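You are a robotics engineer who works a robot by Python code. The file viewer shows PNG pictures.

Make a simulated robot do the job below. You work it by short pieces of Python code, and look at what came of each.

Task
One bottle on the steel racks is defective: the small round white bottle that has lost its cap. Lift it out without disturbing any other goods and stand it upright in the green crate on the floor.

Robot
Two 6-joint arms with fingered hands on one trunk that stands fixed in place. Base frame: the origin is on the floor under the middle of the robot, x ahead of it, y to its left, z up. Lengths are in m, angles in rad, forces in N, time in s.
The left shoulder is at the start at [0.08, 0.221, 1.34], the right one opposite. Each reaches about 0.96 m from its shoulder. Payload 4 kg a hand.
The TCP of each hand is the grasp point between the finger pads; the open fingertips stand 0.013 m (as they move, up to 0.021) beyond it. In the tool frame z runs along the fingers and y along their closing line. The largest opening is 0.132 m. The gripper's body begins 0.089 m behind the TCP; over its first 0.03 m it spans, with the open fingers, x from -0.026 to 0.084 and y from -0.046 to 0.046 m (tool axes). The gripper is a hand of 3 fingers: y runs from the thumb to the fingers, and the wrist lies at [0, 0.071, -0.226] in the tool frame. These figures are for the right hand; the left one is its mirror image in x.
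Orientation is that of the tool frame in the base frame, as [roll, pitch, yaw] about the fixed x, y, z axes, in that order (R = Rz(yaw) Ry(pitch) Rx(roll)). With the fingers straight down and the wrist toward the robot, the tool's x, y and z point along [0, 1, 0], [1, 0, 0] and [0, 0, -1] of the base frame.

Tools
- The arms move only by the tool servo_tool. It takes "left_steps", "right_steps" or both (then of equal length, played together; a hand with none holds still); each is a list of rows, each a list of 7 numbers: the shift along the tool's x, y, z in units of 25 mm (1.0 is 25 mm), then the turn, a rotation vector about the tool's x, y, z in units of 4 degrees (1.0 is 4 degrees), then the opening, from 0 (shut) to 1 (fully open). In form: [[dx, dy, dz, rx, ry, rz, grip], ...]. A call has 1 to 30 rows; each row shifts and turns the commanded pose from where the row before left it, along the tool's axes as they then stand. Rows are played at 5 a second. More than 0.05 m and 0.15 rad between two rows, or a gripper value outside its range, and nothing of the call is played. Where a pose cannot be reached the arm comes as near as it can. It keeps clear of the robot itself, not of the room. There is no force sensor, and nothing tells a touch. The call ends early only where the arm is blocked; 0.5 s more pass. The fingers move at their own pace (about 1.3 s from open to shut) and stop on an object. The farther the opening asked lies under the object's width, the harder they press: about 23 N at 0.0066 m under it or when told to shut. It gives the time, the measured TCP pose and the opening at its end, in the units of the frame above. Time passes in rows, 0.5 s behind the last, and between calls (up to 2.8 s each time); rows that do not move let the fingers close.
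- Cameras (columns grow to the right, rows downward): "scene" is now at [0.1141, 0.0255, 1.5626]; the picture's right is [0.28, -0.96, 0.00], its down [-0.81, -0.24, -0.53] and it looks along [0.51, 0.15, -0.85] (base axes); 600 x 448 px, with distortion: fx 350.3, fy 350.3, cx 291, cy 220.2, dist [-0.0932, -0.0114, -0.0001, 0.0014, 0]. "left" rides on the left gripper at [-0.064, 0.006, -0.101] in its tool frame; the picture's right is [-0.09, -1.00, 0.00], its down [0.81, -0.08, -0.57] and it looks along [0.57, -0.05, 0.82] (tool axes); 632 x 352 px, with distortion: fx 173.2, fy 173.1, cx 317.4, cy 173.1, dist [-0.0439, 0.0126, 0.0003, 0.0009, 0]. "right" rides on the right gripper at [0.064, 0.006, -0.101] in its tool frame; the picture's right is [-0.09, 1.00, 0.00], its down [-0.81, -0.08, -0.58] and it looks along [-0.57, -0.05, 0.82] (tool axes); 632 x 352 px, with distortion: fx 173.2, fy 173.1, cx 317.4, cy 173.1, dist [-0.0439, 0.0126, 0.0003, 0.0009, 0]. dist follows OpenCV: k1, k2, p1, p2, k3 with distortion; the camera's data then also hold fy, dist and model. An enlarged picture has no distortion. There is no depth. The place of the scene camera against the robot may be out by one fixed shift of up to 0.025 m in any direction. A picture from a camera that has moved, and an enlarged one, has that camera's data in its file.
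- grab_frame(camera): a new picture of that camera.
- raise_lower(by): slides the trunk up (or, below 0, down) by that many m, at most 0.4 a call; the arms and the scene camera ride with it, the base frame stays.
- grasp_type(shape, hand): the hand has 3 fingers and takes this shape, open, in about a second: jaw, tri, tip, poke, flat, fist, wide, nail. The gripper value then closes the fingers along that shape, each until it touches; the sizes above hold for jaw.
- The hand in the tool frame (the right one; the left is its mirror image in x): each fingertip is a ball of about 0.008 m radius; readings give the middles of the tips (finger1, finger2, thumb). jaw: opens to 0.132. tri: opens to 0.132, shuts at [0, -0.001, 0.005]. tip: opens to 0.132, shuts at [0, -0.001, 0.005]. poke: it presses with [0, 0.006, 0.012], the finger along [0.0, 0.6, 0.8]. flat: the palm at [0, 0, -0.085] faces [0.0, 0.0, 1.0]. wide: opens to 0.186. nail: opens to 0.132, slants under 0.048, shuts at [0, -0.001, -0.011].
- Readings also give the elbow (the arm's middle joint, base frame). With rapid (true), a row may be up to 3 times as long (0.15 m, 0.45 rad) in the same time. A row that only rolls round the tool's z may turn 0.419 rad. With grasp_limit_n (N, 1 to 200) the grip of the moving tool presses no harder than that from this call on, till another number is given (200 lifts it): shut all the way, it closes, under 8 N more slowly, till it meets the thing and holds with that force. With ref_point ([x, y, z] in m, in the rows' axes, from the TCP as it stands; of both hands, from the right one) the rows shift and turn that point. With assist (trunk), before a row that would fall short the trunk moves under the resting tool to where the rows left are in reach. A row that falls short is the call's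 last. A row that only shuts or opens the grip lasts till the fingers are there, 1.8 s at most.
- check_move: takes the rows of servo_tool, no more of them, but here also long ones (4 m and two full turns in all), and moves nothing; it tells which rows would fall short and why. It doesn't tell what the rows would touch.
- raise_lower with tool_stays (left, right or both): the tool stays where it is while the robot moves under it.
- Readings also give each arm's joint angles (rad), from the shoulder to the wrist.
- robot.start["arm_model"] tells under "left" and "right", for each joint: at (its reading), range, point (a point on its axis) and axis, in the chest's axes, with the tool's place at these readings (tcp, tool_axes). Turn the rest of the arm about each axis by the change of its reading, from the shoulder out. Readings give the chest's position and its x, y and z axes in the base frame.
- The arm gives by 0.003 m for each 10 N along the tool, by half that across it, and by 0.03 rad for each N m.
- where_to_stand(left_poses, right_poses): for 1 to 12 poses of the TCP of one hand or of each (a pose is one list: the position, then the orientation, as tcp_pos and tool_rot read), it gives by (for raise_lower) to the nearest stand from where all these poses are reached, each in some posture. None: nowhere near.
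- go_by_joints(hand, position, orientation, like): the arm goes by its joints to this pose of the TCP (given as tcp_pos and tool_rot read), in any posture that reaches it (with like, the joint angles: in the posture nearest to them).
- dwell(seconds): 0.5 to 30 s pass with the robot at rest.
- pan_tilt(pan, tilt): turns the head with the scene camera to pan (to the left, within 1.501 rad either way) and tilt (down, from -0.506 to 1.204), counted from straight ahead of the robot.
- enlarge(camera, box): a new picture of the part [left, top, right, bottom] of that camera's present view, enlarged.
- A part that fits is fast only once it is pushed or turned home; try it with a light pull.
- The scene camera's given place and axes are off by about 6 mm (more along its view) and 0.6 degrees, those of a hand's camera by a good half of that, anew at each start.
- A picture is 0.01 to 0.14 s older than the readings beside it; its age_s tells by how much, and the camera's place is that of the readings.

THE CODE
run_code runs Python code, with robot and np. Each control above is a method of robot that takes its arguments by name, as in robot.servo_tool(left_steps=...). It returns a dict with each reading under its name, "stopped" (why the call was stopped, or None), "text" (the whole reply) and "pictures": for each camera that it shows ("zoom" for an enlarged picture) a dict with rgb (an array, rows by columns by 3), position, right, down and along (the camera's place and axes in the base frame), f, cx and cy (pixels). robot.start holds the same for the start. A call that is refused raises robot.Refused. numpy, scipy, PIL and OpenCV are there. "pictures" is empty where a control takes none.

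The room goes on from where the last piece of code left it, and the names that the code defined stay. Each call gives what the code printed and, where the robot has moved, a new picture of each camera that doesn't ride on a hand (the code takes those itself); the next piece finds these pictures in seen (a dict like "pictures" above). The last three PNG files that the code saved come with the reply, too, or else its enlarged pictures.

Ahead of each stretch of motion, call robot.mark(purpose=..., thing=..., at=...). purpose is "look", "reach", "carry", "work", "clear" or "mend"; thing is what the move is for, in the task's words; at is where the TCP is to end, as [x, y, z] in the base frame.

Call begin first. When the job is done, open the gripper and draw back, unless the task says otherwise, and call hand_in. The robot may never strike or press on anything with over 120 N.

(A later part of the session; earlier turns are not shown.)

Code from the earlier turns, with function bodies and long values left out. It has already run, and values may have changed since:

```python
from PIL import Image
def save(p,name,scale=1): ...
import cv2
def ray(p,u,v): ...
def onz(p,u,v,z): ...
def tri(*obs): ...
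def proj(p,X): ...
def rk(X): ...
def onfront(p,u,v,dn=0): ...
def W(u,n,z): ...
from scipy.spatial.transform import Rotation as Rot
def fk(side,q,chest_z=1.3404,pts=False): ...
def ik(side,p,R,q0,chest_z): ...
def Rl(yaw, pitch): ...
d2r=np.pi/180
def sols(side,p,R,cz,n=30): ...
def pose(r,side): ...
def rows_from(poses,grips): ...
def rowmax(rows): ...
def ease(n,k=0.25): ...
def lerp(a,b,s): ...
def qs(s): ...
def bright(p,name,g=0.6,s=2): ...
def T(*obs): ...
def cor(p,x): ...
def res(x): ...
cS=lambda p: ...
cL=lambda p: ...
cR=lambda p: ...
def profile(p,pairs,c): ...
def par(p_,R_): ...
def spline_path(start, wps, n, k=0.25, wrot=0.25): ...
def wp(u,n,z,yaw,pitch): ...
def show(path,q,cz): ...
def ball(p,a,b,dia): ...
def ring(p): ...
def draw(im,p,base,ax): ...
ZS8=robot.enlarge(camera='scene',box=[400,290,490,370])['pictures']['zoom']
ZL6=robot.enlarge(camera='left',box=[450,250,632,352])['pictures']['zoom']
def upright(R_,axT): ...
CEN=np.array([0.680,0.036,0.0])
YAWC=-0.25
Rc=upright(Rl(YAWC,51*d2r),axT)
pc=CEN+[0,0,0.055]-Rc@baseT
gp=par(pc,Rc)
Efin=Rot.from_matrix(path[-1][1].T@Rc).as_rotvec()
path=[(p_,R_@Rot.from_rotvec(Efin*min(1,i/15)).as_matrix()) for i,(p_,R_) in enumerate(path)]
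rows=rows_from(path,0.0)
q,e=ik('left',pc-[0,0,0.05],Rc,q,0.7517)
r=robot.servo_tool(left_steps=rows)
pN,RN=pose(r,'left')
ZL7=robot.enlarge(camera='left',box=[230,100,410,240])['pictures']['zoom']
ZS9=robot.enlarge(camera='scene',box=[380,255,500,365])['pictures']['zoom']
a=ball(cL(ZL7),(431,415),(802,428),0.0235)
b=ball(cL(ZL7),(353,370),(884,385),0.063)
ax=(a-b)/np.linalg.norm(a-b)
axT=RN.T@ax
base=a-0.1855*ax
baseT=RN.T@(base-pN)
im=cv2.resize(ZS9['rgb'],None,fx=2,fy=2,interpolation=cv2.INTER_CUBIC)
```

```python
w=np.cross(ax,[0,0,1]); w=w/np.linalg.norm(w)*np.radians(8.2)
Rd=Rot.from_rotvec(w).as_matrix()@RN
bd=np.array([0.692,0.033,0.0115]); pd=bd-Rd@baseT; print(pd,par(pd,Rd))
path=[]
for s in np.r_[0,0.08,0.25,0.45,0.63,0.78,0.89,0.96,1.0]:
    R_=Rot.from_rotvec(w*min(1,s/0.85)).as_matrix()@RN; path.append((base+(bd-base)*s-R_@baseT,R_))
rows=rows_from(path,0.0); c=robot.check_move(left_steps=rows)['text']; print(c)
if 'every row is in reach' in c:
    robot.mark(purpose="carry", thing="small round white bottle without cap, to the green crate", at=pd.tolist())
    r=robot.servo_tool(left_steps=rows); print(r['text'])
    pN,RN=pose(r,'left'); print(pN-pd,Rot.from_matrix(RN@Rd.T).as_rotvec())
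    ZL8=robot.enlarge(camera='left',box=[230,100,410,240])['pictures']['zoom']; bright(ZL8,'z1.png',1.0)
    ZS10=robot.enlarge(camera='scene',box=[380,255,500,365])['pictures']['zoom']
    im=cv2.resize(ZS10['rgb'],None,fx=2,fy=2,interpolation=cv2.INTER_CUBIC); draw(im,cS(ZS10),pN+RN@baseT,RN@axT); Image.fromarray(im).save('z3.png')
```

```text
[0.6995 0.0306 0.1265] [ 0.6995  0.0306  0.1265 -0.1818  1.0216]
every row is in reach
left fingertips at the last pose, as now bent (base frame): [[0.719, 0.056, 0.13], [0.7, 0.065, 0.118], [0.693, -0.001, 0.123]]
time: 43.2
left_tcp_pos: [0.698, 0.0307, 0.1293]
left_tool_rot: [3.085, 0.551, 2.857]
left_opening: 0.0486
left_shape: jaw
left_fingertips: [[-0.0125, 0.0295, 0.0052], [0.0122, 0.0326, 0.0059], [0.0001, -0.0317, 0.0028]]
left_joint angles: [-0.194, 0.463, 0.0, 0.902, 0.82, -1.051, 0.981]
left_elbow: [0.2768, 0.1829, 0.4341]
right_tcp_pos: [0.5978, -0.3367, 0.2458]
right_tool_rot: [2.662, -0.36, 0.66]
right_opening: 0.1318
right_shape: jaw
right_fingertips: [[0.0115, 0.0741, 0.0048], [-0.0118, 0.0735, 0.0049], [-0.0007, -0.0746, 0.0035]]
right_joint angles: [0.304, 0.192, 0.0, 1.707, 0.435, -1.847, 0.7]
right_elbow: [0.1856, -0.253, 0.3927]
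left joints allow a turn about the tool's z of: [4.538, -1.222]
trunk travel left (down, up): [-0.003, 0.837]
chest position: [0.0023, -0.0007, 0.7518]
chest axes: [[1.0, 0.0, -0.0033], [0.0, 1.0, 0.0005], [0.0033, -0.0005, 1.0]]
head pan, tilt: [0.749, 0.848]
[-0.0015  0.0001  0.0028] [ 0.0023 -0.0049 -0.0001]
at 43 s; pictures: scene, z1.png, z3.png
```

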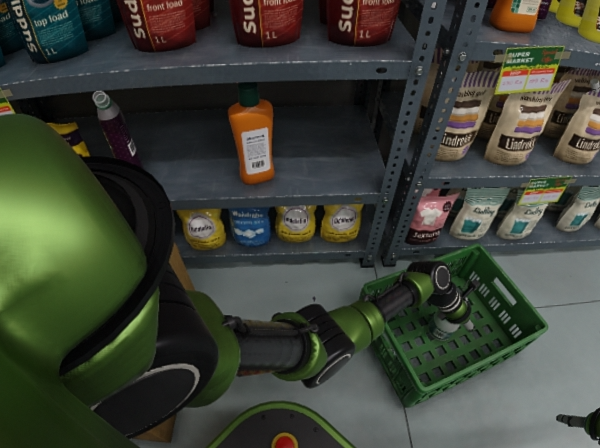

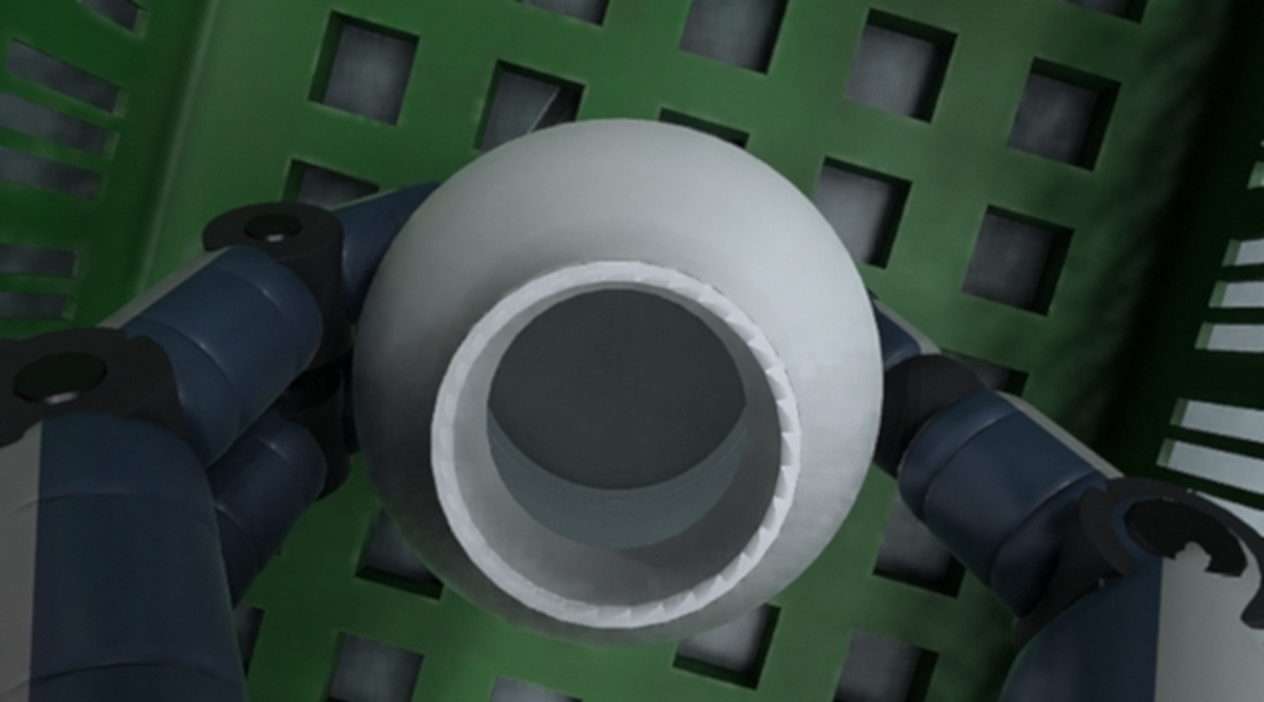

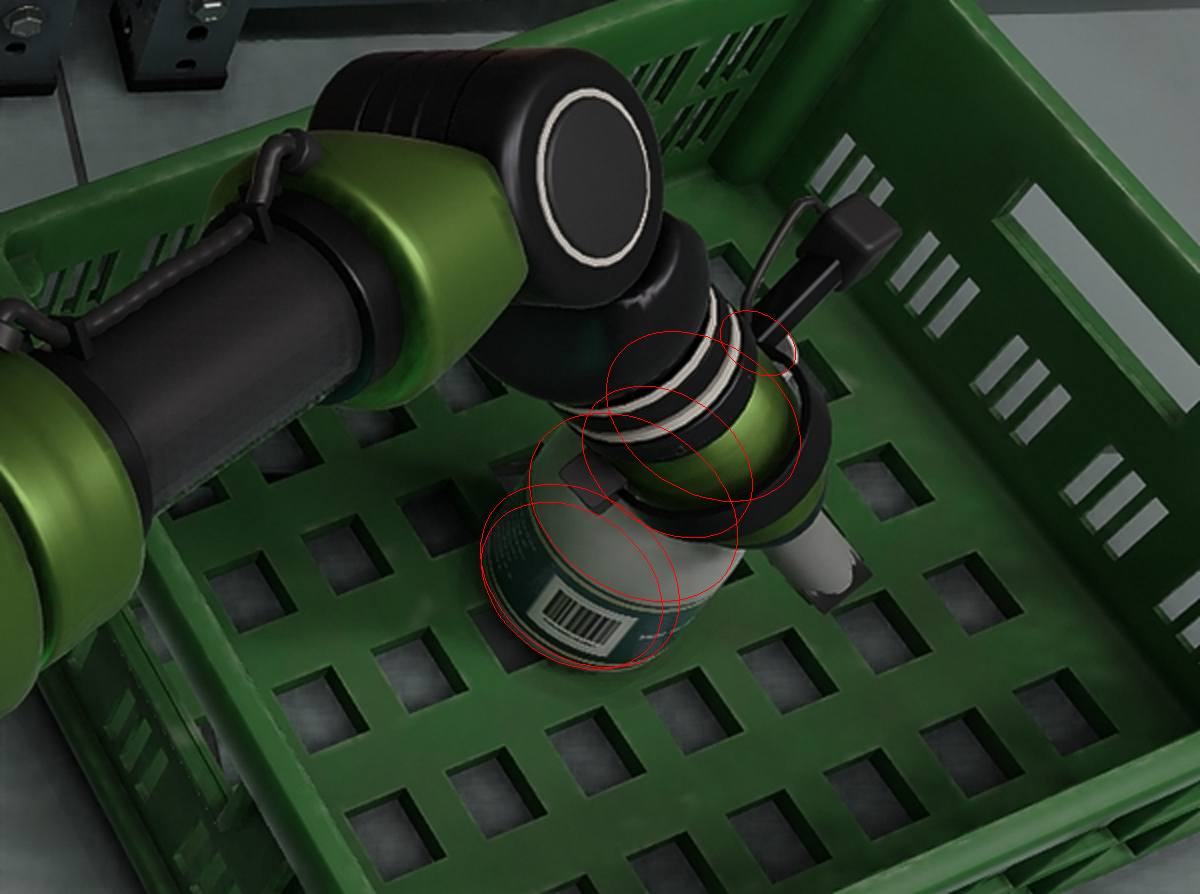

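```python
a=ball(cL(ZL8),(432,438),(801,450),0.0235); b=ball(cL(ZL8),(353,374),(884,388),0.063)
ax=(a-b)/np.linalg.norm(a-b); print('neck',a,'axis',ax,np.degrees(np.arccos(ax[2])),'base',a-0.187*ax)
print('neck in tool',RN.T@(a-pN))
```

```text
neck [0.6929 0.0321 0.1986] axis [-0.0089 -0.0009  1.    ] 0.5094660824913075 base [0.6946 0.0323 0.0116]
neck in tool [-0.0318  0.0034 -0.0617]
at 43 s; pictures: none, as the robot has not moved
```

```python
endp=pN-0.19*RN[:,2]+np.array([-0.02,0.01,0.05])
path=[(pN,RN)]
for s in ease(11,0.35)[1:]:
    path.append((pN-0.19*s*RN[:,2]+np.array([-0.02,0.01,0.05])*s*s,RN))
rows=[[0,0,0,0,0,0,0.45],[0,0,0,0,0,0,0.95]]+rows_from(path,1.0)
c=robot.check_move(left_steps=rows)['text']; print(c,rowmax(rows))
if 'every row is in reach' in c:
    robot.mark(purpose="clear", thing="small round white bottle without cap", at=endp.tolist())
    r=robot.servo_tool(left_steps=rows); print(r['text'])
    L9=robot.grab_frame(camera='left')['pictures']['left']; bright(L9,'l.png',0.9)
    ZS11=robot.enlarge(camera='scene',box=[345,235,555,415])['pictures']['zoom']
    im=cv2.resize(ZS11['rgb'],None,fx=2,fy=2,interpolation=cv2.INTER_CUBIC); draw(im,cS(ZS11),np.array([0.694,0.0323,0.012]),np.array([0,0,1.])); Image.fromarray(im).save('z3.png')
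    ZS12=robot.enlarge(camera='scene',box=[90,60,330,280])['pictures']['zoom']; bright(ZS12,'z2.png',0.8)
```

```text
every row is in reach
left fingertips at the last pose, as now bent (base frame): [[0.602, 0.084, 0.343], [0.583, 0.093, 0.33], [0.575, 0.027, 0.335]] (np.float64(0.032476612754184085), np.float64(0.0))
time: 48.2
left_tcp_pos: [0.5813, 0.0578, 0.3377]
left_tool_rot: [3.089, 0.55, 2.86]
left_opening: 0.1315
left_shape: jaw
left_fingertips: [[-0.0116, 0.0746, 0.0048], [0.0123, 0.0739, 0.0047], [0.0002, -0.0749, 0.0038]]
left_joint angles: [-0.18, 0.159, 0.0, 1.965, 0.695, -1.627, 1.501]
left_elbow: [0.1768, 0.2039, 0.3887]
right_tcp_pos: [0.5977, -0.3366, 0.2461]
right_tool_rot: [2.662, -0.36, 0.66]
right_opening: 0.1318
right_shape: jaw
right_fingertips: [[0.0115, 0.0741, 0.0048], [-0.0118, 0.0735, 0.0049], [-0.0007, -0.0746, 0.0035]]
right_joint angles: [0.302, 0.194, 0.0, 1.703, 0.435, -1.847, 0.7]
right_elbow: [0.1856, -0.253, 0.3927]
left joints allow a turn about the tool's z of: [0.524, -1.396]
trunk travel left (down, up): [-0.003, 0.837]
chest position: [0.0014, -0.0014, 0.7513]
chest axes: [[1.0, 0.0, -0.0023], [0.0, 1.0, 0.0005], [0.0023, -0.0005, 1.0]]
head pan, tilt: [0.749, 0.848]
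at 48 s; pictures: scene, l.png, z3.png, z2.png
```

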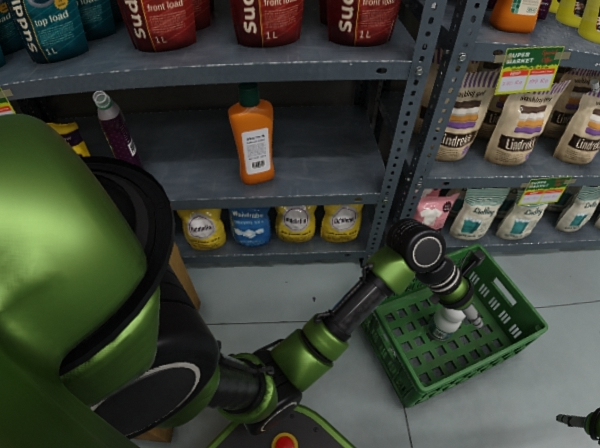

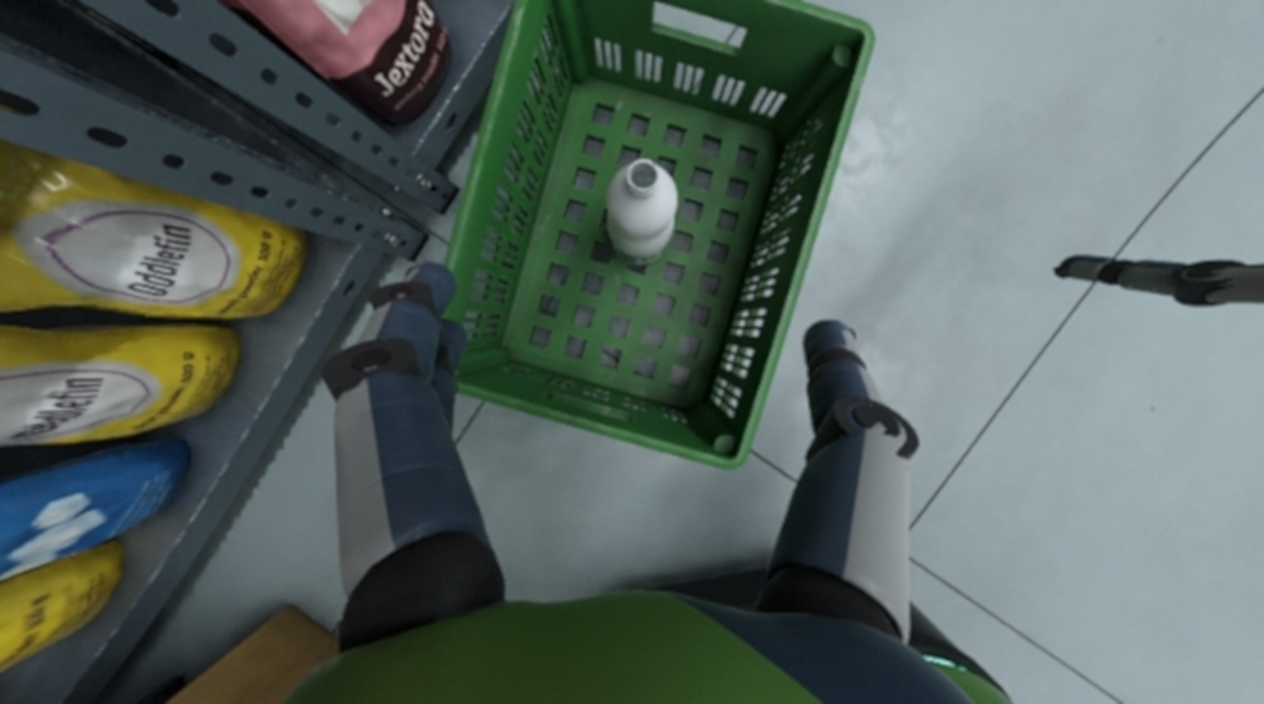

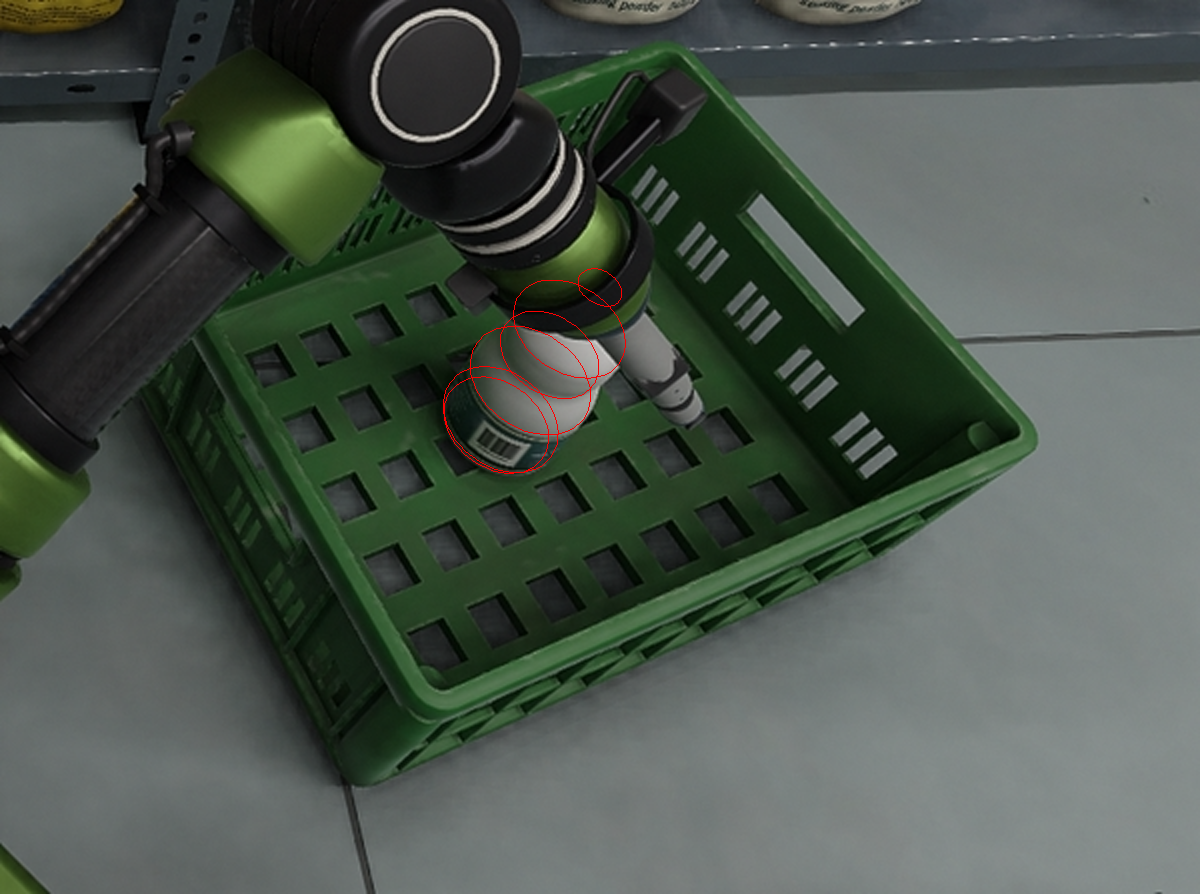

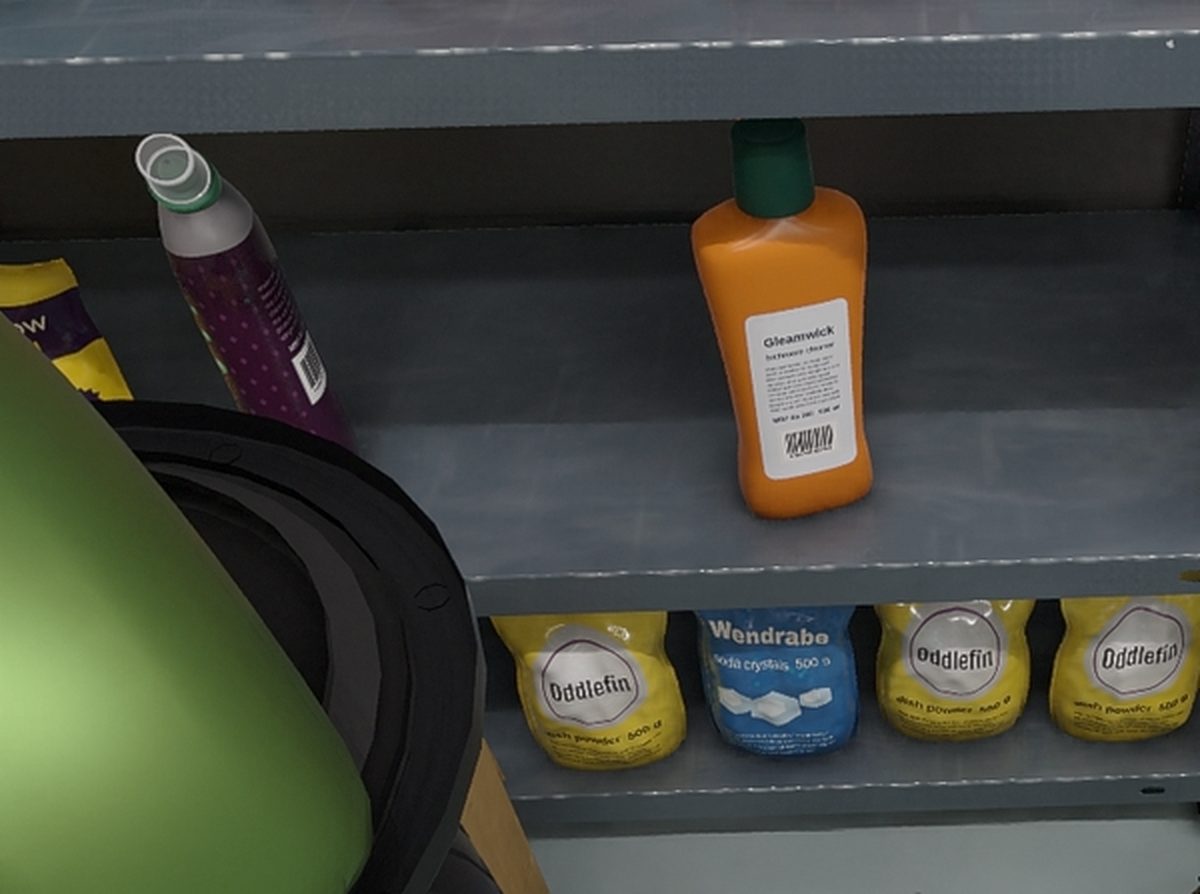

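Request:
hand_in()

```text
Handed in.
```

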